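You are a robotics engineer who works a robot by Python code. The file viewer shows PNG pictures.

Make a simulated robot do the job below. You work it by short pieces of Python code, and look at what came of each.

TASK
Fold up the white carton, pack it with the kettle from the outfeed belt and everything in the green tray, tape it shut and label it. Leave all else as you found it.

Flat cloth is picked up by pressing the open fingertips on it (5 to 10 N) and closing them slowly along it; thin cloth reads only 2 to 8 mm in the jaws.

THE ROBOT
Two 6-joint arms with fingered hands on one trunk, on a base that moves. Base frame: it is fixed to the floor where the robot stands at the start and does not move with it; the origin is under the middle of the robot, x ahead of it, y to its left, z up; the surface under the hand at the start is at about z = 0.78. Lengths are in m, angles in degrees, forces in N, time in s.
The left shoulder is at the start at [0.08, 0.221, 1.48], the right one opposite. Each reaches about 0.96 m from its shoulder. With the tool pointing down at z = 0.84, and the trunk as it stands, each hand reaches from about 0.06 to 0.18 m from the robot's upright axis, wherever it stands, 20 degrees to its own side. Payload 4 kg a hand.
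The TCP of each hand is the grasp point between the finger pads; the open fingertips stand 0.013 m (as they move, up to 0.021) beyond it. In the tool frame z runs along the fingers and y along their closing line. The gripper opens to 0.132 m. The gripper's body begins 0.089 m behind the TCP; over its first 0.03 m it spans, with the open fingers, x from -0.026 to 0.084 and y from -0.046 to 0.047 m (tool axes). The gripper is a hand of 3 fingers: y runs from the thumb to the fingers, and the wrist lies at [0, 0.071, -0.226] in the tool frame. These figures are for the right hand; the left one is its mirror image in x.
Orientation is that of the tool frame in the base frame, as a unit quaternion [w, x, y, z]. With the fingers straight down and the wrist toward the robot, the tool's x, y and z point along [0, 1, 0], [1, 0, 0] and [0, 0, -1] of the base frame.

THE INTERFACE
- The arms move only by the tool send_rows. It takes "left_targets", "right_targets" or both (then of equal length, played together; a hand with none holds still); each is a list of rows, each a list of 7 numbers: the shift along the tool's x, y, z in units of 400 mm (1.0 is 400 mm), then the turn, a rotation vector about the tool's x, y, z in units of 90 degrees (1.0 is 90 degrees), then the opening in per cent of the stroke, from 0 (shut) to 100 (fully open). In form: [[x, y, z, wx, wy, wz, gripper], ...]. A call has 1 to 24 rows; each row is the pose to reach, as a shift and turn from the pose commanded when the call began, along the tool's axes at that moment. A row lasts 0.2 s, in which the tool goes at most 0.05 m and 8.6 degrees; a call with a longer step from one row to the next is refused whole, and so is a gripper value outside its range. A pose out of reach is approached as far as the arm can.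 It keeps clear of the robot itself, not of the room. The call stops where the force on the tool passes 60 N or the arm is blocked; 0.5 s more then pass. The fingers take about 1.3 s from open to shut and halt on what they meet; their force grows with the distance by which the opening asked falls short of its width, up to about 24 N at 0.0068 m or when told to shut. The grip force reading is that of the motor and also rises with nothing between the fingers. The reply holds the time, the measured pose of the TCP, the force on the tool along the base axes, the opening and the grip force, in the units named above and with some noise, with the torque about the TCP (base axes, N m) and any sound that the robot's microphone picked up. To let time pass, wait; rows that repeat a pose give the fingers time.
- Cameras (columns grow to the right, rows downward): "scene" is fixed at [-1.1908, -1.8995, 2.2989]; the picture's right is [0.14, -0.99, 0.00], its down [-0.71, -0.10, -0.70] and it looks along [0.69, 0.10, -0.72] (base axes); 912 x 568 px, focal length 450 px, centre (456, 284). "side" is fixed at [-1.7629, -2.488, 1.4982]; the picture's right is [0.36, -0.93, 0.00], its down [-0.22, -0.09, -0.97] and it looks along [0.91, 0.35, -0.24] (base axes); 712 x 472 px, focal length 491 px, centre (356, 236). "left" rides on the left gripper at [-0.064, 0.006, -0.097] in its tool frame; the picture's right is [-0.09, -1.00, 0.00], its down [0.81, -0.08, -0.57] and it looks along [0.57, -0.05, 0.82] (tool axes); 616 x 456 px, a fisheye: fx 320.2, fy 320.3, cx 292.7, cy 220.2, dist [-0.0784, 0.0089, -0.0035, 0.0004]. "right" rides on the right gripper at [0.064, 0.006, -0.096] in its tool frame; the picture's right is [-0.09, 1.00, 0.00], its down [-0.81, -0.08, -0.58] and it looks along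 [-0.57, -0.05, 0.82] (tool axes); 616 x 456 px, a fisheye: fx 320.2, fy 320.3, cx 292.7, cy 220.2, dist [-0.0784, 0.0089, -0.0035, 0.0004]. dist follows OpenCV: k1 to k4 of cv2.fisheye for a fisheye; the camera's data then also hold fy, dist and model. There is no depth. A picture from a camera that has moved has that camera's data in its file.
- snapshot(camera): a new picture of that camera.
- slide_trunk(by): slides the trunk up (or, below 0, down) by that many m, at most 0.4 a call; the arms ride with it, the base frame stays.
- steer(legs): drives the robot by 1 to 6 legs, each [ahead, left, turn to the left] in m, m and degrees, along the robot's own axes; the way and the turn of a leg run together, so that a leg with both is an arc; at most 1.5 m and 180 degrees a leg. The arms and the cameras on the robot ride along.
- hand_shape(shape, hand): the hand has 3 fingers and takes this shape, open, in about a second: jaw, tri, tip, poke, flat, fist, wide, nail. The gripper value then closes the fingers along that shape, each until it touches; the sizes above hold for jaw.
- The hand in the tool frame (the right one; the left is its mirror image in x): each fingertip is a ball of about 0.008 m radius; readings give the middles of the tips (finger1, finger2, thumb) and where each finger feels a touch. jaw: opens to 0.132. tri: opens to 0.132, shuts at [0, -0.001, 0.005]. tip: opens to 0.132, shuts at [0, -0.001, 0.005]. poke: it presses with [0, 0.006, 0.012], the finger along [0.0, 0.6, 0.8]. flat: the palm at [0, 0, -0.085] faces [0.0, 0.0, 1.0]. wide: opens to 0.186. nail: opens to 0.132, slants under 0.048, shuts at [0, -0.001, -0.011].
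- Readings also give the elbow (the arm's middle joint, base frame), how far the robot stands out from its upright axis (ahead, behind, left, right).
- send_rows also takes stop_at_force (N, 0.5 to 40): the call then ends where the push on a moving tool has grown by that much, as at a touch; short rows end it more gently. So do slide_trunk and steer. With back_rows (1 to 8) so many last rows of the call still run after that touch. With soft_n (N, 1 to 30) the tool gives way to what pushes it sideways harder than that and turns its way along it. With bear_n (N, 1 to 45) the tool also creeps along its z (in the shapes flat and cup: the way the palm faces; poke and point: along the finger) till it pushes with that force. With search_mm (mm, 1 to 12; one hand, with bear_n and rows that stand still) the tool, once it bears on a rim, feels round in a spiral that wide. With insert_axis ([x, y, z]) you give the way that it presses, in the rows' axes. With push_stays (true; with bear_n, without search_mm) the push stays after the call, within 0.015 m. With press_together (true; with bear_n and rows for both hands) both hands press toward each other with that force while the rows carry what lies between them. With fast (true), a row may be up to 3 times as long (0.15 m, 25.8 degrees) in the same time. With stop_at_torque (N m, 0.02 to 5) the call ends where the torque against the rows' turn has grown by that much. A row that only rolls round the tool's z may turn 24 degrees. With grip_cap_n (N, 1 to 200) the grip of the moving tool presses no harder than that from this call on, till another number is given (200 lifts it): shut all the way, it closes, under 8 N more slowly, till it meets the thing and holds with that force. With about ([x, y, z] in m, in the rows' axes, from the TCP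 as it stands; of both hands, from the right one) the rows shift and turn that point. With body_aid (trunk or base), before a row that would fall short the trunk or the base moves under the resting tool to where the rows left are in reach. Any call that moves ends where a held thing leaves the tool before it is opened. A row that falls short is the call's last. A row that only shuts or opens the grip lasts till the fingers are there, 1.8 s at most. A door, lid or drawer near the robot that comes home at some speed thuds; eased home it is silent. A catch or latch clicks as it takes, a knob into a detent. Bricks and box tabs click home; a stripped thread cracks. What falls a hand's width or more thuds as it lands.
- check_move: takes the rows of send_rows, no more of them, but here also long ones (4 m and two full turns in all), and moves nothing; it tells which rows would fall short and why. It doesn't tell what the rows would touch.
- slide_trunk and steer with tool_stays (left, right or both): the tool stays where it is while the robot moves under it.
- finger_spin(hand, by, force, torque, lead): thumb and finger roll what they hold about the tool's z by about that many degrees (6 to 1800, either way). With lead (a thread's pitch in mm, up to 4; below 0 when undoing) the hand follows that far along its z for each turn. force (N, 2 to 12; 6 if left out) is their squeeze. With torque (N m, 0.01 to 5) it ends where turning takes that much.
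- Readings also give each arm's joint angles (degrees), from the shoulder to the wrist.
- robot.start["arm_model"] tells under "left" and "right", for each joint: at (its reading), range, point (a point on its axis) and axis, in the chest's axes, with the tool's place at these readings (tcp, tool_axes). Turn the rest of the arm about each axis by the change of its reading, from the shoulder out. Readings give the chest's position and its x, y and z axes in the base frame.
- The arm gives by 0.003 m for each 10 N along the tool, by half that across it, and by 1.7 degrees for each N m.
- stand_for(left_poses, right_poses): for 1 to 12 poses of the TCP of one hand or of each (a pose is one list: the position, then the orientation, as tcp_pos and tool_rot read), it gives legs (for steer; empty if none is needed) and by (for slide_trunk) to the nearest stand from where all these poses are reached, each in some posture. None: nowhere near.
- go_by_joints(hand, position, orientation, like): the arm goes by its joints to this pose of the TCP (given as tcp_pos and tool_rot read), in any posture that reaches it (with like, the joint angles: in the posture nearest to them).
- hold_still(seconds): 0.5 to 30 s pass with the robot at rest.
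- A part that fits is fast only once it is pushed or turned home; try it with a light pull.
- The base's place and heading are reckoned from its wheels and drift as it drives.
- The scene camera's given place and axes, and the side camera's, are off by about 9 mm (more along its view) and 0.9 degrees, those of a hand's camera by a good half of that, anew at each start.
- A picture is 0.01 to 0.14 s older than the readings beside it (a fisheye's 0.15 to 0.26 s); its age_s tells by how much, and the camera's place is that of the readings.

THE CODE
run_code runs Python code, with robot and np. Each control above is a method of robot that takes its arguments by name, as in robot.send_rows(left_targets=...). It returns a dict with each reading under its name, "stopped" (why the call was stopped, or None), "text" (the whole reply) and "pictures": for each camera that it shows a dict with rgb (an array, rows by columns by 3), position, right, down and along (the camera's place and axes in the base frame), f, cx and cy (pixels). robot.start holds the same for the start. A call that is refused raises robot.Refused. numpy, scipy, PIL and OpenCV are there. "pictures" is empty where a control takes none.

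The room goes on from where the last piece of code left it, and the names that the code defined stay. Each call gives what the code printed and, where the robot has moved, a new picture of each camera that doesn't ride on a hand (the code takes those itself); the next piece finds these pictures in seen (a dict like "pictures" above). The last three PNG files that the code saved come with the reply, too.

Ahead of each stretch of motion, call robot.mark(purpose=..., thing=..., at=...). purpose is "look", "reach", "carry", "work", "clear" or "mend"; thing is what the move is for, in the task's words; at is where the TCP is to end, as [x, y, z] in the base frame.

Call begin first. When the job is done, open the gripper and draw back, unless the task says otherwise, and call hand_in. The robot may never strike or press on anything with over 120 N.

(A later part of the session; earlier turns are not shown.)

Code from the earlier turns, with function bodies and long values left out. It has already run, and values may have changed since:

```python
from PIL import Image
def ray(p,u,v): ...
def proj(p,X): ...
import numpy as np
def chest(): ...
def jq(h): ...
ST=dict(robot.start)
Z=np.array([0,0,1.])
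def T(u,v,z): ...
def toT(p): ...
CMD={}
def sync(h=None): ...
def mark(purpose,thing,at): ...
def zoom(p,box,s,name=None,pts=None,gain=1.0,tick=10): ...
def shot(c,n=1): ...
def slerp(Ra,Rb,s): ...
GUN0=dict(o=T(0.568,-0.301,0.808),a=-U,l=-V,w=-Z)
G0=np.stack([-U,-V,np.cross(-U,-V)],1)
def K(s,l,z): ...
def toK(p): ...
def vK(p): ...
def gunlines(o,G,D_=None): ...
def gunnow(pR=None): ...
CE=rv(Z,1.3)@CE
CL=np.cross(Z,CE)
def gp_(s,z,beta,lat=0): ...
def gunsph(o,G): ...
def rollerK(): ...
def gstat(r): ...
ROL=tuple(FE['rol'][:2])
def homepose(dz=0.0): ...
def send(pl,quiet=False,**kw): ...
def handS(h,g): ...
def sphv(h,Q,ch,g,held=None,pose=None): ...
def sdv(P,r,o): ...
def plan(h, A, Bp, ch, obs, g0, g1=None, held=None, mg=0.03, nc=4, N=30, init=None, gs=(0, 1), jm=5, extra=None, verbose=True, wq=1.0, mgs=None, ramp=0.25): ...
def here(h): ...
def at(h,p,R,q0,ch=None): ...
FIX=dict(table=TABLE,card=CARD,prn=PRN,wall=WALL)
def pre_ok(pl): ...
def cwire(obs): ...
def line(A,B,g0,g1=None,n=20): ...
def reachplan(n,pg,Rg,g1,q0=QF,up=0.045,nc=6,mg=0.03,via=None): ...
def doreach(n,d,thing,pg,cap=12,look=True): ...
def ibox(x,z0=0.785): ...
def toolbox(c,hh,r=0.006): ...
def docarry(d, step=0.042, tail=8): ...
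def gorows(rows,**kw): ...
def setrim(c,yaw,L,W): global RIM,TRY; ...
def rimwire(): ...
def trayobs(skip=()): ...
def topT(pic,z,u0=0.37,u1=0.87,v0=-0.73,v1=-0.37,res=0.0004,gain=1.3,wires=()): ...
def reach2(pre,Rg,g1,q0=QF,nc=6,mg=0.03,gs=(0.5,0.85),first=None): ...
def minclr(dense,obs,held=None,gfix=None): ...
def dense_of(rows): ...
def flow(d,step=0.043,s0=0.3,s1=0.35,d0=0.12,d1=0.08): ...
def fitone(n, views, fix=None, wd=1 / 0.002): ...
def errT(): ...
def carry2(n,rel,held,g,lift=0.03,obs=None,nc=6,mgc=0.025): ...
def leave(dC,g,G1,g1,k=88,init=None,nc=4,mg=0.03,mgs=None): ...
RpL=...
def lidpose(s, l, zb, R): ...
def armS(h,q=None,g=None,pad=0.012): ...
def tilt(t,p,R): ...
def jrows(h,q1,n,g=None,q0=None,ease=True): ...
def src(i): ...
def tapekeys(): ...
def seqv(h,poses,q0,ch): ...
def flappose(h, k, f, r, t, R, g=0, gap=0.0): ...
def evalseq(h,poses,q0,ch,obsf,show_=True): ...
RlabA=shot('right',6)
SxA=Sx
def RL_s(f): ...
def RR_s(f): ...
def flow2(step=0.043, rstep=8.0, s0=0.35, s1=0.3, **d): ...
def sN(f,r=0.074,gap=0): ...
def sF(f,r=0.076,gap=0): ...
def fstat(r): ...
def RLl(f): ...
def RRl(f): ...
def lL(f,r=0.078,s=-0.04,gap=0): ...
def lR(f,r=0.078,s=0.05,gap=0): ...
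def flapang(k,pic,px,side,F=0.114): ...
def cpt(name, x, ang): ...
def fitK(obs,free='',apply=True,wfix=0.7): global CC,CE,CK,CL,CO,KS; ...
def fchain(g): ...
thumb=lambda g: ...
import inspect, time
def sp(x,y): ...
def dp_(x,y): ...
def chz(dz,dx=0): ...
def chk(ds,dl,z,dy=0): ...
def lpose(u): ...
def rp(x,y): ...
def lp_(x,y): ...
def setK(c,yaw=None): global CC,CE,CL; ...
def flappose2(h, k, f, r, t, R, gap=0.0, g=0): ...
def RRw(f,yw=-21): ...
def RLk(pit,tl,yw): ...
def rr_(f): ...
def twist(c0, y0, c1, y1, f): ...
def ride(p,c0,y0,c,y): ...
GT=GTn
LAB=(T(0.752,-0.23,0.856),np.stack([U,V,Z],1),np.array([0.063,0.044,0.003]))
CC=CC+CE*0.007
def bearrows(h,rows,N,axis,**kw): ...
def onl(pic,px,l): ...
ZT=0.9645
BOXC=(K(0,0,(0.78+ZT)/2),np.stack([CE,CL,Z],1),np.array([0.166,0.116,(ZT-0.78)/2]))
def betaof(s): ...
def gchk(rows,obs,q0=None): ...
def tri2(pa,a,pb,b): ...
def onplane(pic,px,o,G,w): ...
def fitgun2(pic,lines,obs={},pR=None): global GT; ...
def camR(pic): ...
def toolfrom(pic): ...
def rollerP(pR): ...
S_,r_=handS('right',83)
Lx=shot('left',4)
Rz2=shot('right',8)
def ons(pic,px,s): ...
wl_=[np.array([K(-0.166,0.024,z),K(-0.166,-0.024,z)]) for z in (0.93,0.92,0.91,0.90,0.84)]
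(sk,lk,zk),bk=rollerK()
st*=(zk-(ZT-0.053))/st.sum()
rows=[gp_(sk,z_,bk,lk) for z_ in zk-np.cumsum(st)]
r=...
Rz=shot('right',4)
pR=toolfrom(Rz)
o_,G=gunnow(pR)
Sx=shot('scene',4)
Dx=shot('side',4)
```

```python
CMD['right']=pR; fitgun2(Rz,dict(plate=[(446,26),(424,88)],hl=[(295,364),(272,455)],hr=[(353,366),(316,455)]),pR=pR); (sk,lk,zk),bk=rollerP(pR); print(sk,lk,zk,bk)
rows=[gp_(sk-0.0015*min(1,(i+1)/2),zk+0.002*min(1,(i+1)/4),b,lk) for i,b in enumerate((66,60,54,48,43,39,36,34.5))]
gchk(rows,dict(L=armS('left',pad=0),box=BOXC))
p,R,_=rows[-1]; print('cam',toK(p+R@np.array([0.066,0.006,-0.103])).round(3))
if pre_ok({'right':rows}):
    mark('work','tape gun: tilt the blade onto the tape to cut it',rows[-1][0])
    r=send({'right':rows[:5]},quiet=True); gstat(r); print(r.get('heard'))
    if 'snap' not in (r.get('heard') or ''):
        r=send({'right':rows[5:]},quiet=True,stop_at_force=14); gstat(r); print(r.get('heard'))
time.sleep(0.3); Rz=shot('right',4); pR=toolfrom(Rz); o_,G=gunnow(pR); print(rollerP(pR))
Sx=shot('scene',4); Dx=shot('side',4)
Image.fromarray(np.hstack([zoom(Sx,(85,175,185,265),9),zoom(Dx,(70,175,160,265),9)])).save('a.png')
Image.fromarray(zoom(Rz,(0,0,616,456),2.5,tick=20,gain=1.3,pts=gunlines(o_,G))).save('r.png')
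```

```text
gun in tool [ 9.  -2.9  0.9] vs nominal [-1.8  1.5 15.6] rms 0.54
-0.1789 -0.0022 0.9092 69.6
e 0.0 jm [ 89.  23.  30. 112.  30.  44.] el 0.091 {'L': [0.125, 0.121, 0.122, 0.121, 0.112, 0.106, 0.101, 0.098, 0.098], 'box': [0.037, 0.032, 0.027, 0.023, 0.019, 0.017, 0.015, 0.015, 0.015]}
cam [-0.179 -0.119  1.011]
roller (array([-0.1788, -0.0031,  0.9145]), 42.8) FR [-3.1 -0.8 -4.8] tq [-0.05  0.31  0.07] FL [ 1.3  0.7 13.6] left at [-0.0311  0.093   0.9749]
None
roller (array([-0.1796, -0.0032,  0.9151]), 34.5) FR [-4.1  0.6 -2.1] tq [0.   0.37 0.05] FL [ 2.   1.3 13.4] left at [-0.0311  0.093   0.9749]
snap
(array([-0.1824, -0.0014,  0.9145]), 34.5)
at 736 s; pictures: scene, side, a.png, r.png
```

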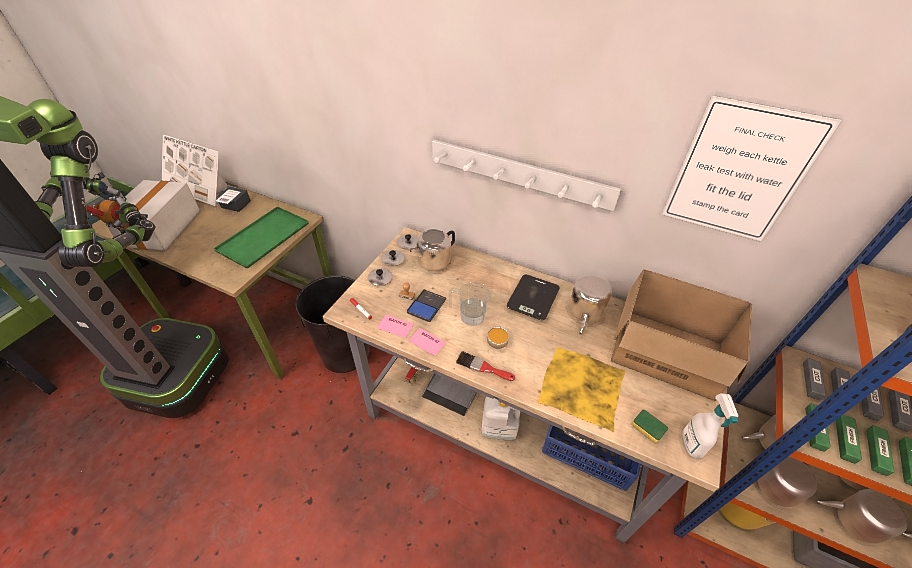

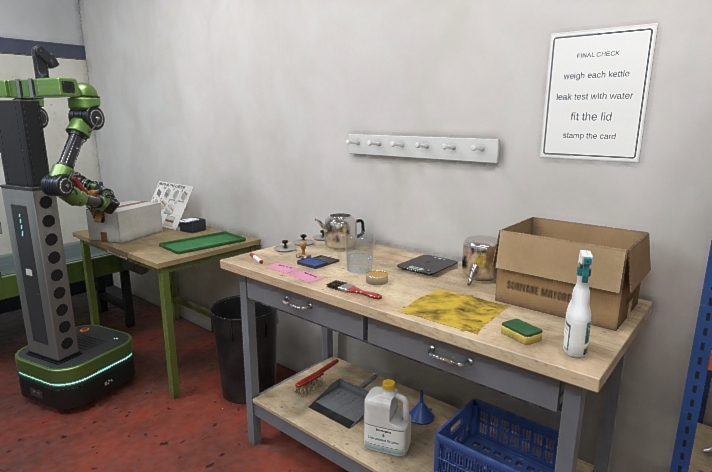

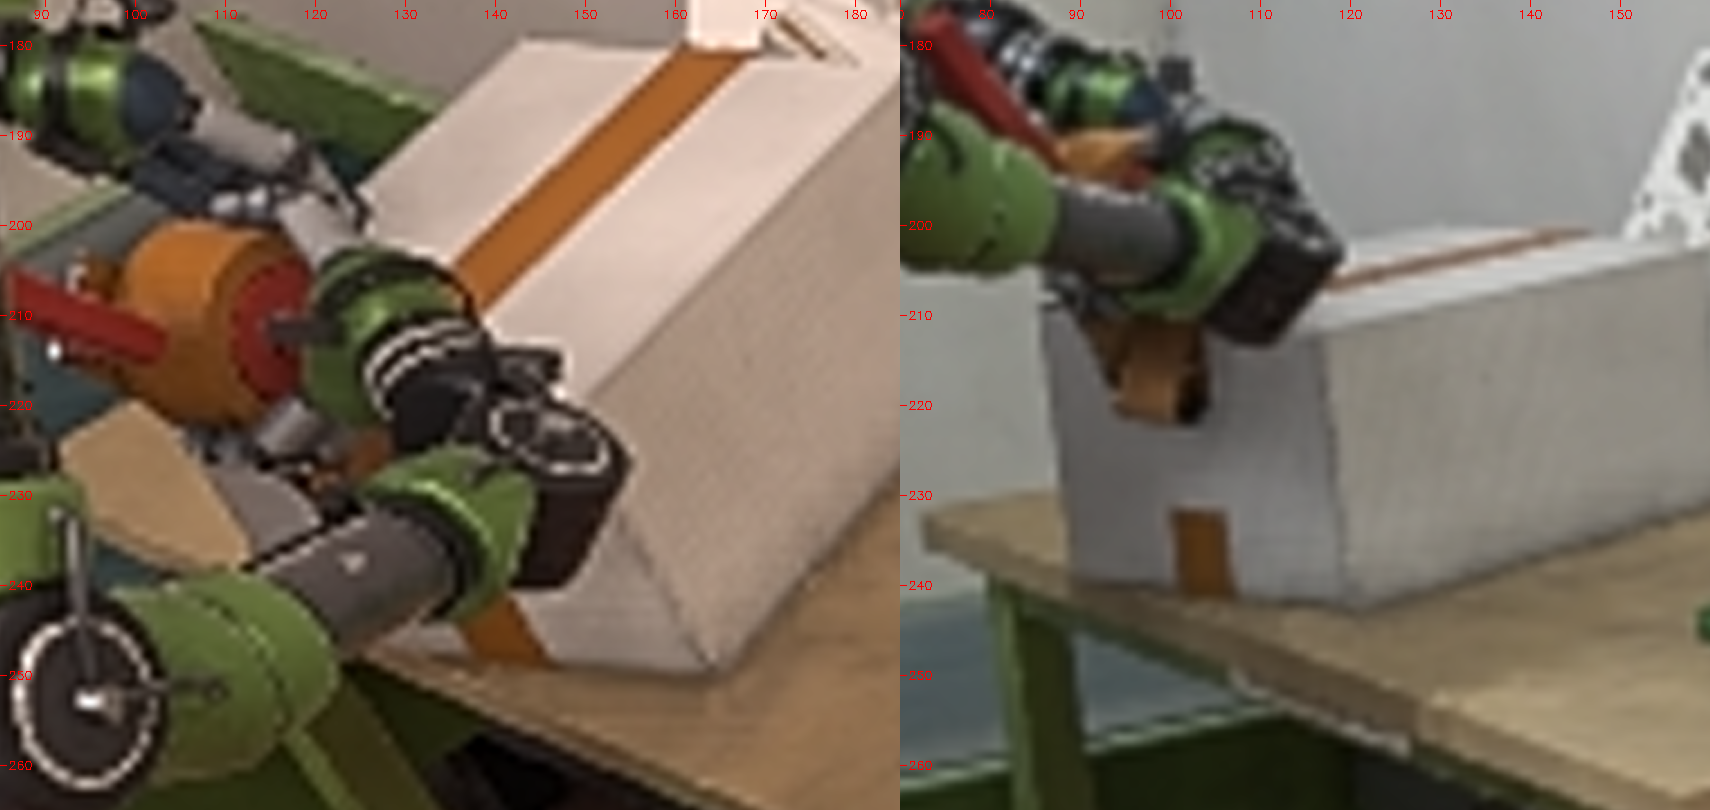

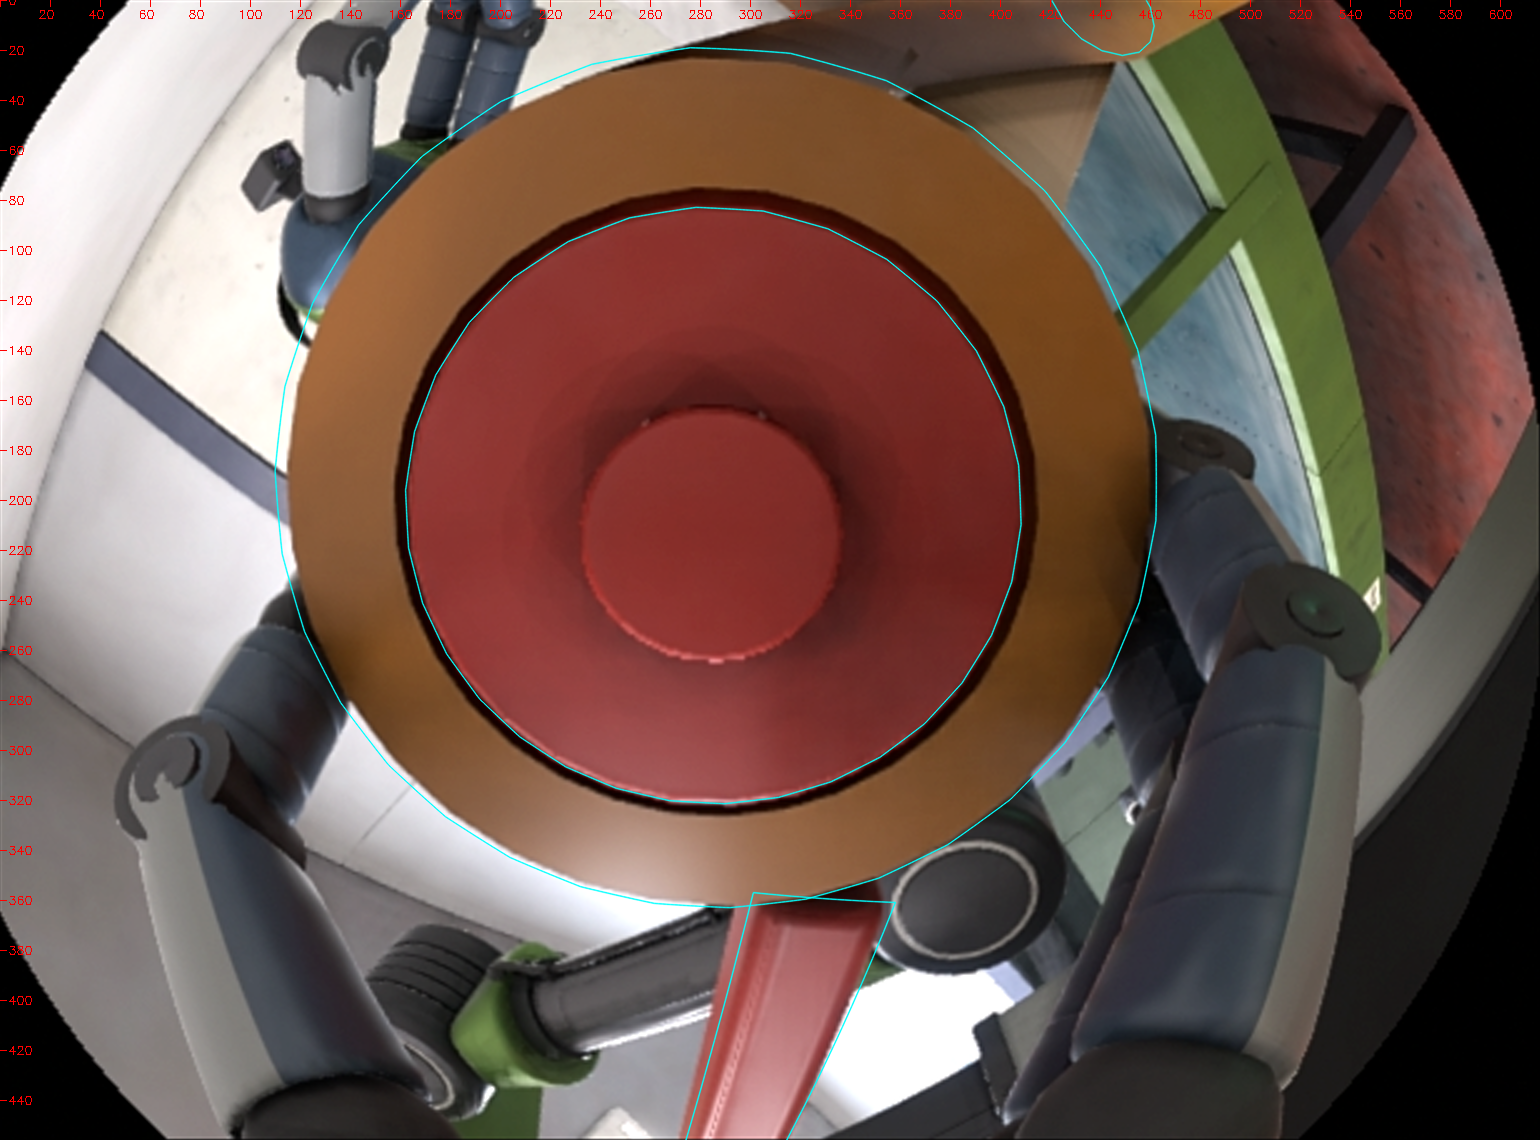

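```python
CMD['right']=pR; ch=chest(); (sk,lk,zk),bk=rollerP(pR)
fitgun2(Rz,dict(plate=[(446,26),(425,86)],hl=[(294,364),(272,455)],hr=[(353,366),(315,455)]),pR=pR)
held=gunsph(GT[0],GT[1]); BOXC=(K(0.002,0,(0.78+ZT)/2),np.stack([CE,CL,Z],1),np.array([0.168,0.117,(ZT-0.78)/2]))
COL=(K(-0.58,-0.01,1.0),np.stack([CE,CL,Z],1),np.array([0.065,0.125,0.6]))
oo=dict(FIX,box=BOXC,L=armS('left',pad=0),lab=LAB,col=COL)
A0=here('right'); A_=at('right',A0[0]-CE*0.022+Z*0.008,A0[1],A0[2])
hp0=homepose(0.035); B_=at('right',hp0[0],hp0[1],[20,1,86,-138,101,-134]); print(A_[2].round(),B_[2].round(),at('right',*homepose(0)[:2],B_[2])[2].round())
v1=at('right',K(-0.2,-0.06,1.13),slerp(A_[1],B_[1],0.15),A_[2]); v2=at('right',K(-0.08,-0.25,1.02),slerp(A_[1],B_[1],0.65),B_[2]); print(v1[2].round(),v2[2].round())
dG=plan('right',A_,B_,ch,oo,0,0,held=held,mg=0.035,nc=5,N=36,init=[v1[2],v2[2]],ramp=0.25,jm=6,mgs=dict(lab=0.05,prn=0.045,col=0.05))
for i in range(0,121,10): print(toK(dG[i][0]).round(3),plan.Q[i].round(),toK(gunnow(dG[i][:2])[0]+gunnow(dG[i][:2])[1]@np.r_[ROL,0]).round(3))
```

```text
gun in tool [ 8.9 -2.8  0.9] vs nominal [-1.7  0.5 15.2] rms 0.63
[-16. -46. 116. -48.  55. -91.] [  19.   -4.   92. -138.   90. -121.] [  19.   -3.   85. -138.   85. -125.]
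[ 22. -43. 137. -80.  85. -57.] [  31.  -10.  120. -107.  113.  -80.]
 plan right rows 21 len 0.62 jm [88. 20.  7. 26.  6. 51.] elb 0.034 {'box': 0.034} cost 0.18
[-0.223  0.001  1.045] [-16. -46. 116. -48.  55. -91.] [-0.205  0.001  0.922]
[-0.239  0.038  1.074] [-16. -31. 111. -62.  75. -61.] [-0.233  0.061  0.952]
[-0.236  0.026  1.104] [-14. -20. 117. -78.  89. -38.] [-0.23   0.025  0.98 ]
[-0.213 -0.006  1.124] [-10. -14. 127. -92.  98. -24.] [-0.196 -0.042  1.006]
[-0.187 -0.044  1.127] [  -5.  -12.  133. -100.  104.  -22.] [-0.161 -0.101  1.02 ]
[-0.164 -0.082  1.114] [   2.  -12.  136. -104.  107.  -29.] [-0.129 -0.15   1.017]
[-0.144 -0.117  1.09 ] [   7.  -13.  135. -108.  108.  -40.] [-0.098 -0.193  1.004]
[-0.124 -0.15   1.061] [  11.  -13.  133. -113.  109.  -53.] [-0.068 -0.234  0.988]
[-0.102 -0.183  1.027] [  13.  -13.  130. -120.  108.  -66.] [-0.038 -0.272  0.97 ]
[-0.077 -0.214  0.988] [  14.  -13.  124. -126.  106.  -79.] [-0.005 -0.306  0.946]
[-0.047 -0.245  0.942] [  16.  -11.  115. -130.  102.  -93.] [ 0.033 -0.336  0.915]
[-0.015 -0.275  0.892] [  18.   -8.  104. -134.   96. -107.] [ 0.071 -0.363  0.879]
[ 0.016 -0.305  0.842] [  19.   -4.   92. -138.   90. -121.] [ 0.108 -0.387  0.844]
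at 736 s; pictures: none, as the robot has not moved
```

```python
def noleft(t,p,R): return np.maximum((p-CC)@CL-0.002,0)*40
best=[]
for nm,vs in (('low',[(K(-0.21,-0.12,1.05),0.2),(K(-0.10,-0.27,0.98),0.65)]),('mid',[(K(-0.205,-0.03,1.11),0.15),(K(-0.12,-0.18,1.06),0.55)]),('high',[(K(-0.19,-0.0,1.14),0.1),(K(-0.08,-0.14,1.11),0.5)])):
    q_=A_[2]; init=[]
    for p_,f in vs: q_=at('right',p_,slerp(A_[1],B_[1],f),q_)[2]; init.append(q_)
    d_=plan('right',A_,B_,ch,oo,0,0,held=held,mg=0.03,nc=6,N=40,init=init,ramp=0.12,jm=6,mgs=dict(lab=0.05,prn=0.045,col=0.05),extra=noleft); best.append((plan.cost,nm,d_,plan.Q))
best.sort(key=lambda x:x[0]); _,nm,dG,Q_=best[0]; print(nm)
for i in range(0,121,10): print(toK(dG[i][0]).round(3),Q_[i].round(),toK(gunnow(dG[i][:2])[0]+gunnow(dG[i][:2])[1]@np.r_[ROL,0]).round(3))
```

```text
!! ik right [0.] [[  36.  -12.  115. -109.  116.  -89.]]
 plan right rows 35 len 0.69 jm [72. 20. 26. 26.  6. 35.] elb 0.019 {'table': 0.048, 'prn': 0.045, 'box': 0.03} cost 0.87
 plan right rows 26 len 0.65 jm [82. 20. 27. 26.  6. 51.] elb 0.036 {'box': 0.028, 'col': 0.048} cost 0.19
 plan right rows 18 len 0.64 jm [88. 16.  6. 26. 22. 51.] elb 0.039 {'box': 0.029} cost 0.11
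high
[-0.223  0.001  1.045] [-16. -46. 116. -48.  55. -91.] [-0.205  0.001  0.922]
[-0.225  0.002  1.091] [-16. -49. 126. -55.  50. -82.] [-0.21  -0.     0.968]
[-0.21   0.002  1.122] [-15. -49. 133. -63.  47. -75.] [-0.192 -0.008  1.   ]
[-0.182  0.002  1.13 ] [-15. -45. 137. -74.  45. -71.] [-0.153 -0.023  1.012]
[-0.143  0.002  1.12 ] [-15. -39. 137. -87.  46. -68.] [-0.099 -0.043  1.013]
[-0.105  0.     1.106] [ -15.  -31.  136. -101.   52.  -67.] [-0.046 -0.064  1.017]
[-0.077 -0.011  1.089] [ -15.  -24.  135. -113.   61.  -66.] [-0.007 -0.088  1.022]
[-0.054 -0.043  1.069] [ -13.  -19.  134. -123.   72.  -67.] [ 0.022 -0.129  1.022]
[-0.036 -0.096  1.046] [  -6.  -16.  132. -127.   82.  -72.] [ 0.043 -0.187  1.014]
[-0.022 -0.158  1.015] [   3.  -13.  127. -128.   89.  -80.] [ 0.056 -0.251  0.993]
[-0.012 -0.215  0.969] [  10.  -11.  118. -130.   93.  -92.] [ 0.069 -0.308  0.953]
[ 0.    -0.263  0.907] [  15.   -8.  107. -134.   93. -105.] [ 0.085 -0.354  0.899]
[ 0.016 -0.305  0.842] [  19.   -4.   92. -138.   90. -121.] [ 0.108 -0.387  0.844]
at 736 s; pictures: none, as the robot has not moved
```

```python
hp1=homepose(0.004)
dd=line(A0,A_,0,0,5)[:-1]+dG+line(B_,hp1,0,0,6)[1:]
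rowsG=flow(dd,step=0.04,s0=0.25,s1=0.2,d0=0.10,d1=0.09); n=len(rowsG); k=int(np.argmax([p[2] for p,_,_ in rowsG]))+1; print(n,k)
gchk(rowsG,dict(L=armS('left',pad=0),box=BOXC,table=FIX['table']))
if pre_ok({'right':rowsG}):
    mark('carry','tape gun back to its place',hp1[0])
    r=send({'right':rowsG[:k]},quiet=True); gstat(r); print(r.get('heard'))
    time.sleep(0.3); Sx=shot('scene',6); Dx=shot('side',6); Rz=shot('right',3)
    Image.fromarray(np.hstack([zoom(Sx,(85,175,185,265),9),zoom(Dx,(70,175,160,265),9)])).save('a.png')
    pR=toolfrom(Rz); o_,G=gunnow(pR); Image.fromarray(zoom(Rz,(0,0,616,456),2.5,tick=20,gain=1.3,pts=gunlines(o_,G))).save('r.png')
```

```text
24 5
e 0.0 jm [88. 16.  6. 26. 22. 48.] el 0.039 {'L': [0.109, 0.106, 0.073, 0.081, 0.199, 0.303, 0.31], 'box': [0.026, 0.108, 0.079, 0.052, 0.024, 0.103, 0.113], 'table': [0.125, 0.215, 0.216, 0.213, 0.156, 0.049, 0.006]}
roller (array([-0.1597, -0.0206,  1.0091]), 38.8) FR [-0.  -0.2 -3.3] tq [-0.   -0.02 -0.02] FL [-0.2  0.1 14.2] left at [-0.0311  0.093   0.9749]
None
at 737 s; pictures: scene, side, a.png, r.png
```

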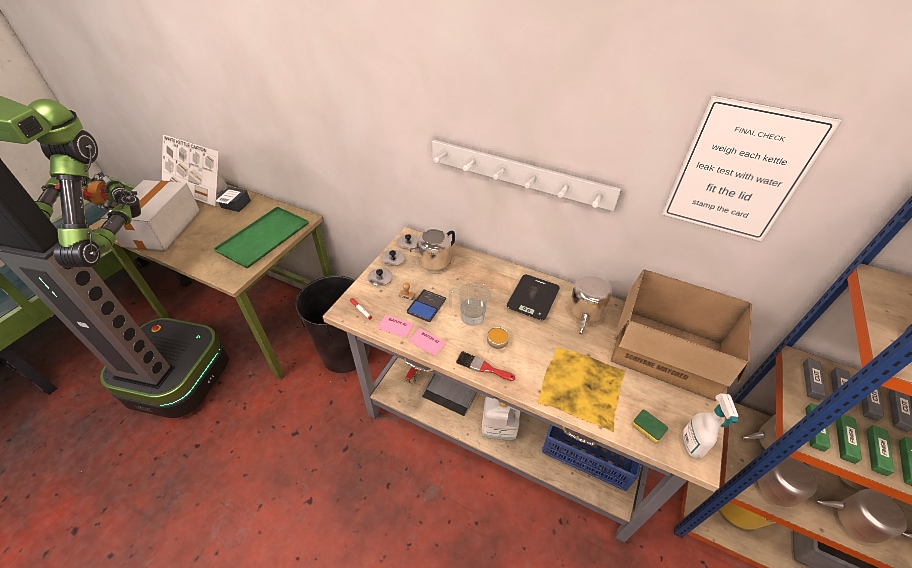

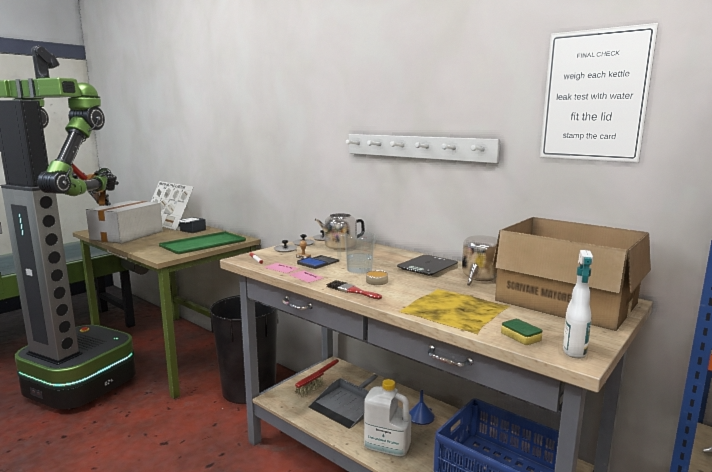

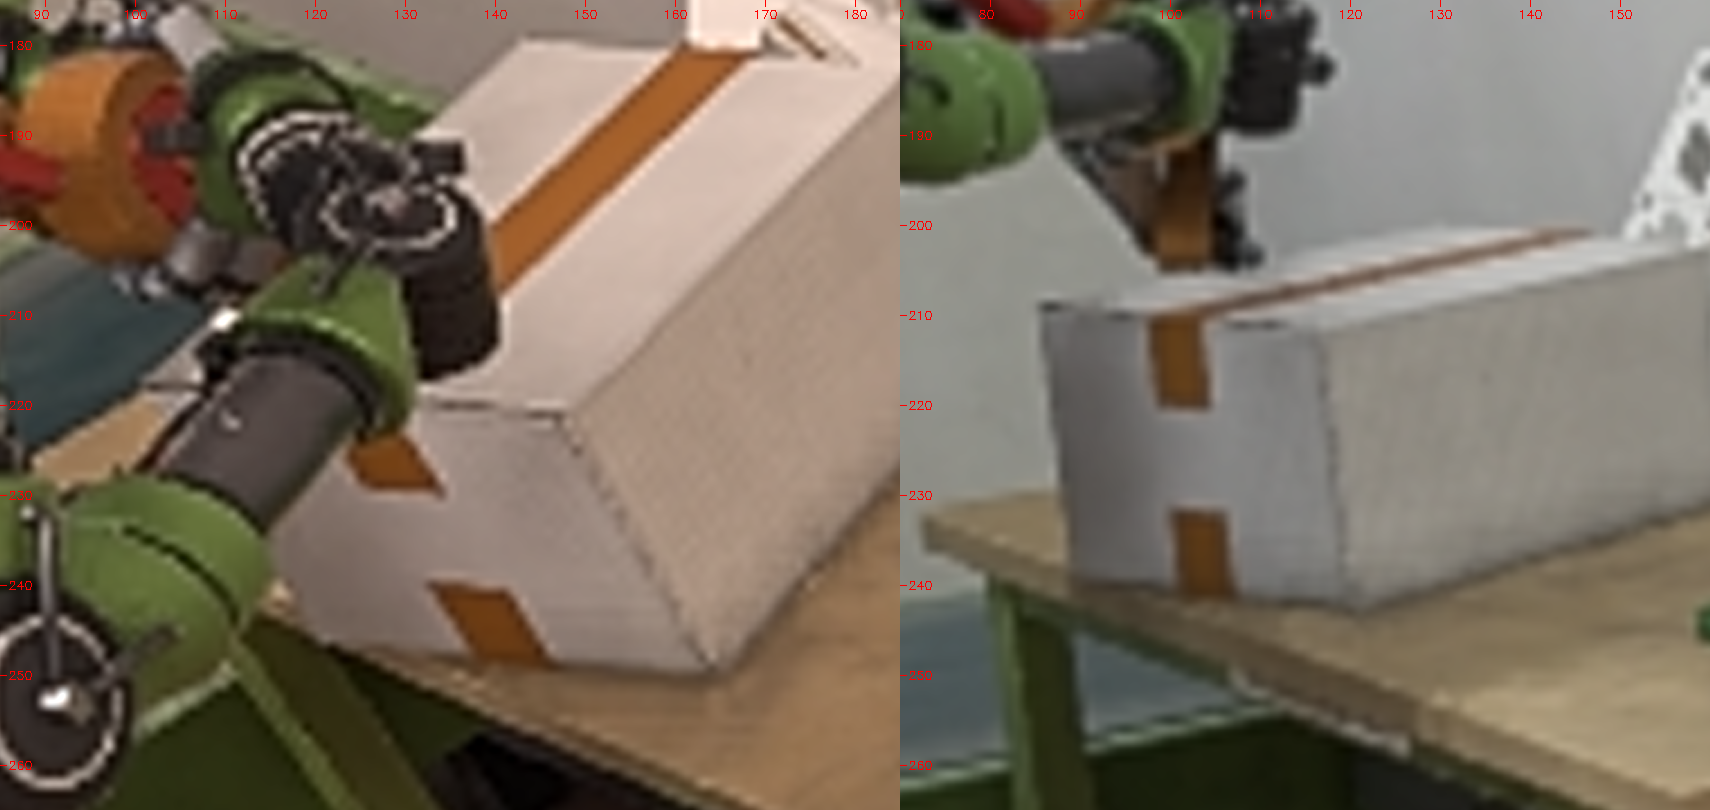

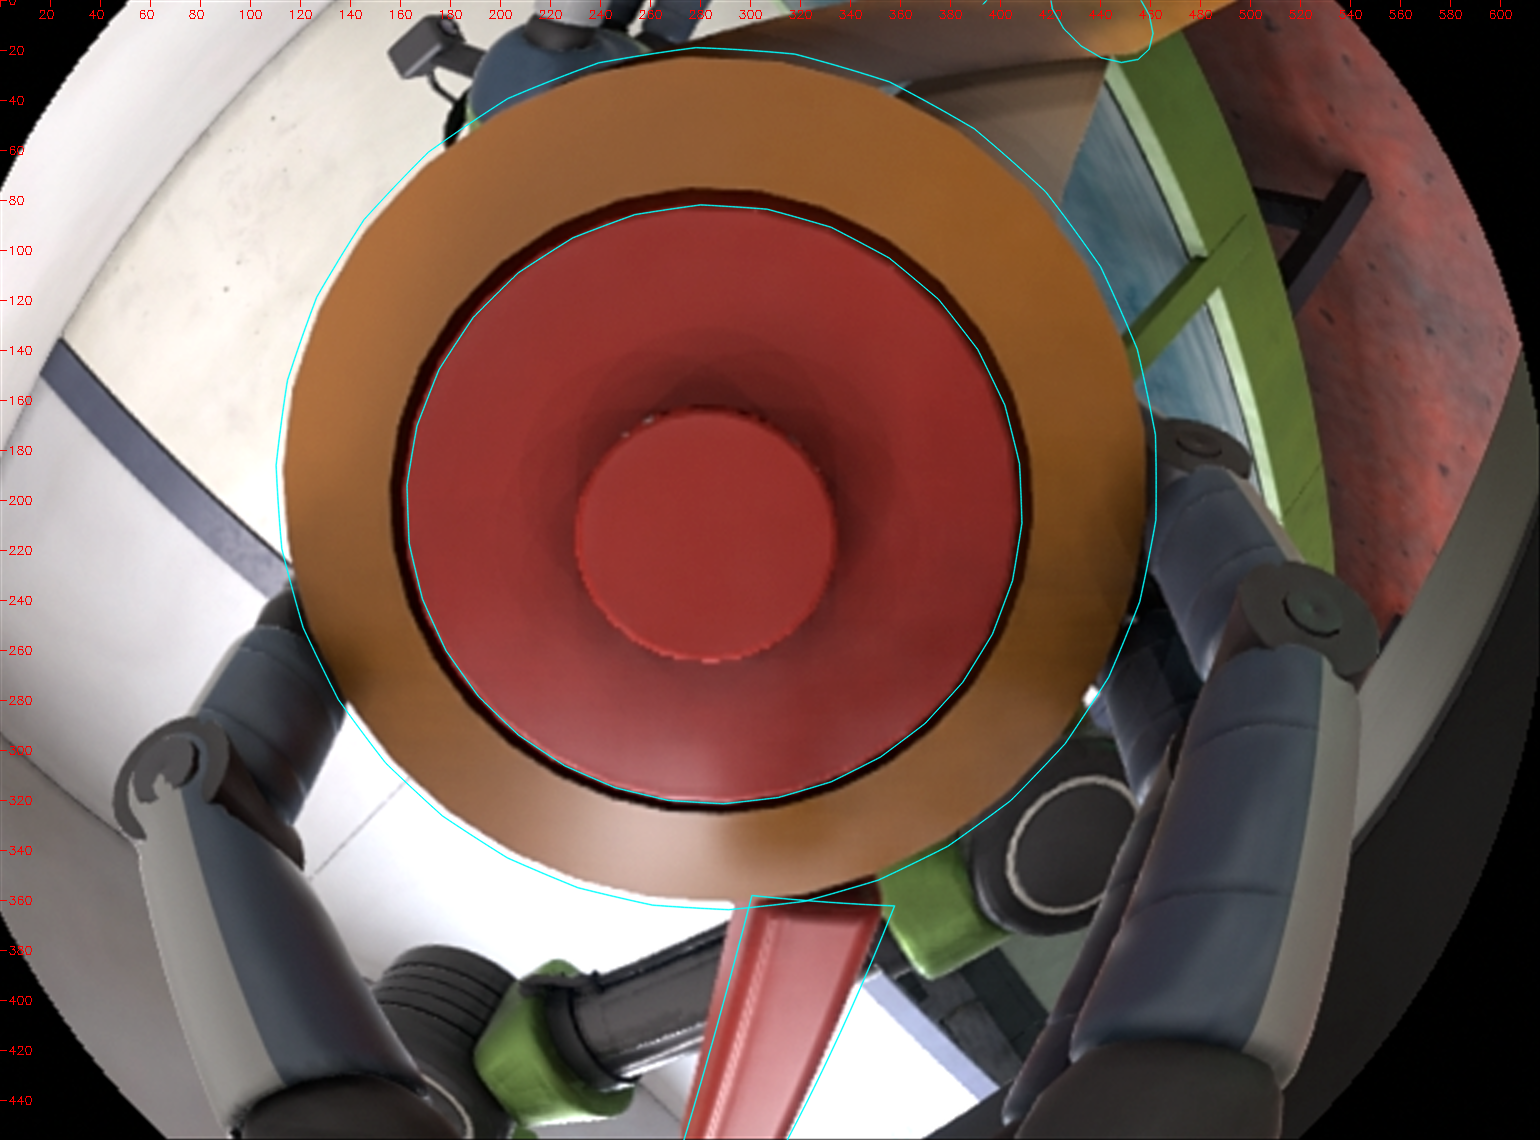

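```python
hp1=homepose(0.007); dd=line(A0,A_,0,0,5)[:-1]+dG+line(B_,hp1,0,0,6)[1:]
j=int(np.argmin([np.linalg.norm(x[0]-CMD['right'][0]) for x in dd]))
rows=flow([(*CMD['right'],0)]+dd[j+1:],step=0.04,s0=0.5,s1=0.2,d1=0.09); print(len(rows))
r=send({'right':rows},quiet=True); gstat(r); print(r.get('heard'))
if not r['bad']:
    r=send({'right':[homepose(0.003),homepose(-0.001),homepose(-0.004)]},quiet=True,stop_at_force=4); print(vK(np.array(r['right_force'])).round(1),r['right_torque'],toT(gunnow()[0]).round(4),r.get('heard'))
    time.sleep(0.3); Rz=shot('right',3); Image.fromarray(zoom(Rz,(0,0,616,456),2,tick=20,gain=1.2,pts=gunlines(GUN0['o'],G0))).save('r.png')
    RlabB=Rz
```

```text
19
roller (array([ 0.1159, -0.3903,  0.8192]), 90.5) FR [-0.6 -0.4 -3.5] tq [0.01 0.05 0.03] FL [-1.3  1.7 13.6] left at [-0.031   0.093   0.9749]
None
t 743.0 stopped: stopped in row 3 (right hand): the force on the tool changed by as much as was asked; the commanded pose now lies on the row's line, as far along as the tool got
  right T [ 0.5699 -0.305   0.8113] F(T) [ 0.8  0.5 -0.3] tq [-0.11  0.05  0.01] w 0.0987 gf 23.9 q [  19.   -2.   85. -138.   86. -125.] err [0. 0. 0.] 0.0
   | left_still pressing with: 13
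   | left_touch: [-, [0.0141, 0.0208, -0.0035], -]
   | right_touch: [[0.0103, 0.0523, 0.0065], [-0.0105, 0.0492, 0.0074], [0.0011, -0.0541, 0.003]]
   | right joints allow a turn about the tool's z of: [90.0, -50.0]
   | stops so far: 2, the hardest at 64 N
   | stopped in row 3 (right hand): the force on the tool changed by as much as was asked; the commanded pose now lies on the row's line, as far along as the tool got
[ 0.9  0.3 -0.3] [-0.09, 0.08, 0.01] [ 0.5776 -0.3     0.8133] None
at 743 s; pictures: scene, side, r.png
```

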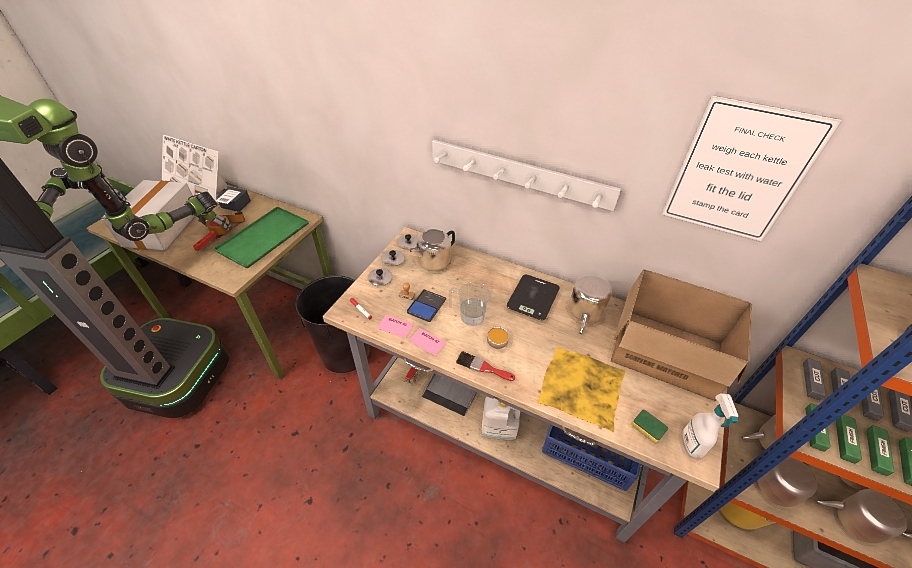

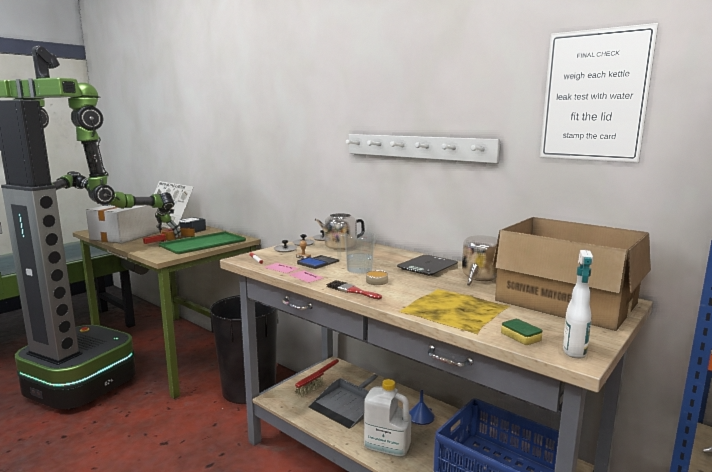

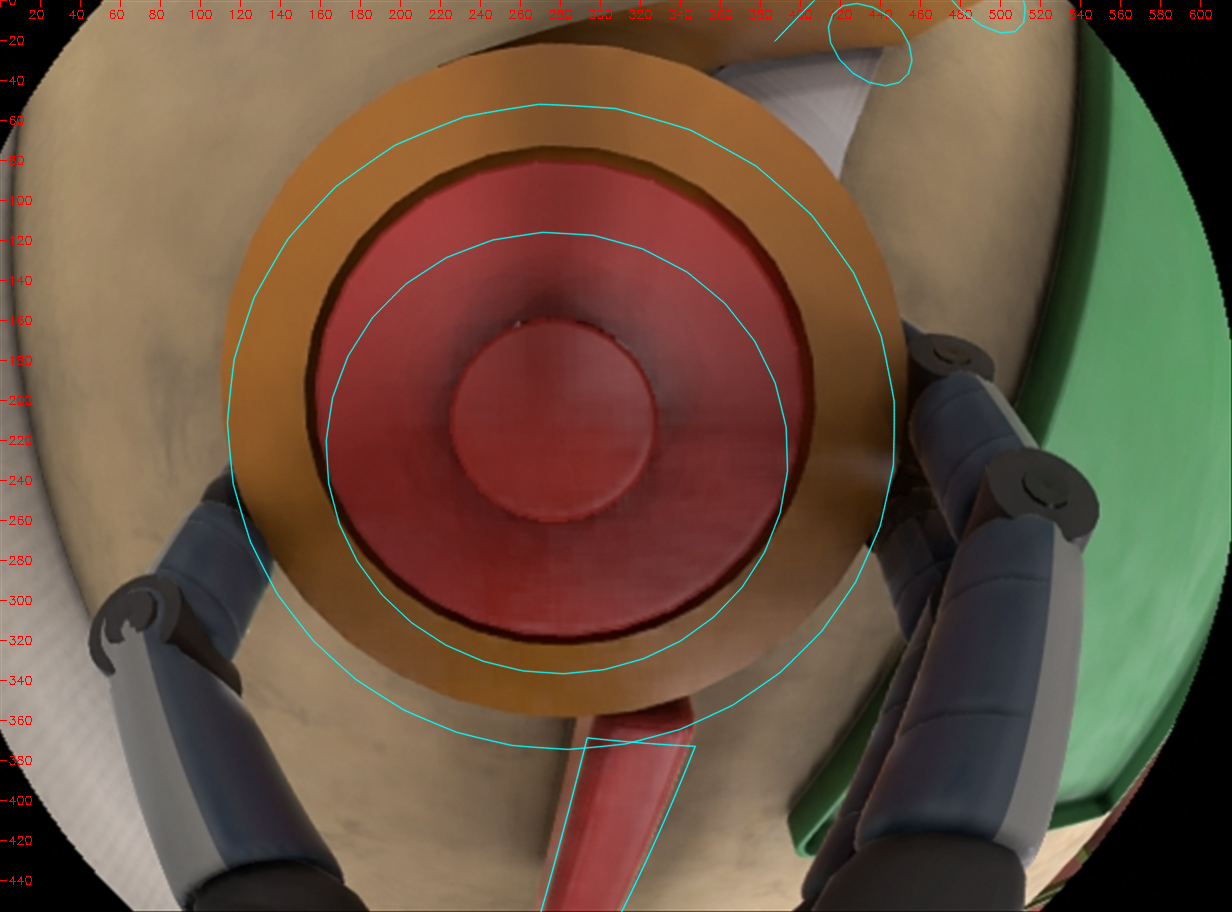

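```python
LC=np.array([T(0.693,-0.199,0.856),T(0.699,-0.272,0.856),T(0.814,-0.261,0.856),T(0.804,-0.187,0.856)])
for nm in ('RlabA','RpL'):
    p=globals()[nm]; print(nm,toT(np.array(p['position'])).round(3),proj(p,LC).round(0).tolist())
pics={k:v for k,v in globals().items() if isinstance(v,dict) and 'rgb' in v and v.get('dist') is not None}
c=LC.mean(0); L_=[]
for k,p in pics.items():
    d=c-np.array(p['position']); px=proj(p,c)
    if d@np.array(p['along'])>0 and 0<px[0]<616 and 0<px[1]<456: L_.append((round(float(np.linalg.norm(d)),3),k,toT(np.array(p['position'])).round(2).tolist(),px.round().tolist()))
for x in sorted(L_)[:14]: print(x)
def crop(p,w=90,s=5,gain=1.0,pts=None):
    q=proj(p,c); return zoom(p,(int(q[0]-w),int(q[1]-w),int(q[0]+w),int(q[1]+w)),s,gain=gain,pts=pts,tick=20)
Image.fromarray(np.hstack([crop(RlabA),crop(RpL)])).save('a.png')
Sx=shot('scene',8); Dx=shot('side',8)
Image.fromarray(np.hstack([zoom(SxA,(205,175,260,220),16),zoom(Dx,(170,205,225,250),16)])).save('b.png')
```

```text
RlabA [ 0.789 -0.118  1.271] [[353.0, 137.0], [404.0, 143.0], [414.0, 64.0], [360.0, 57.0]]
RpL [ 0.705 -0.574  1.007] [[352.0, 265.0], [338.0, 243.0], [244.0, 285.0], [274.0, 299.0]]
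(0.314, 'R0c', [0.63, 0.04, 0.97], [369.0, 392.0])
(0.379, 'RpL', [0.7, -0.57, 1.01], [302.0, 275.0])
(0.379, 'p', [0.7, -0.57, 1.01], [302.0, 275.0])
(0.4, 'RpK', [0.72, -0.63, 0.91], [274.0, 456.0])
(0.402, 'RtrayA', [0.58, -0.5, 1.11], [25.0, 167.0])
(0.425, 'R1c', [0.48, 0.03, 1.05], [47.0, 116.0])
(0.427, 'R1', [0.48, 0.03, 1.05], [51.0, 115.0])
(0.432, 'RlabA', [0.79, -0.12, 1.27], [384.0, 100.0])
(0.469, 'RpY', [0.77, -0.69, 0.96], [166.0, 425.0])
(0.472, 'LketD', [0.48, 0.09, 1.07], [609.0, 292.0])
(0.478, 'RtrayB', [0.58, -0.49, 1.22], [75.0, 143.0])
(0.489, 'Rc', [0.53, -0.09, 1.27], [383.0, 15.0])
(0.489, 'Rx8', [0.53, -0.09, 1.27], [383.0, 15.0])
(0.511, 'RtopA', [0.63, 0.04, 1.27], [499.0, 34.0])
at 743 s; pictures: a.png, b.png
```

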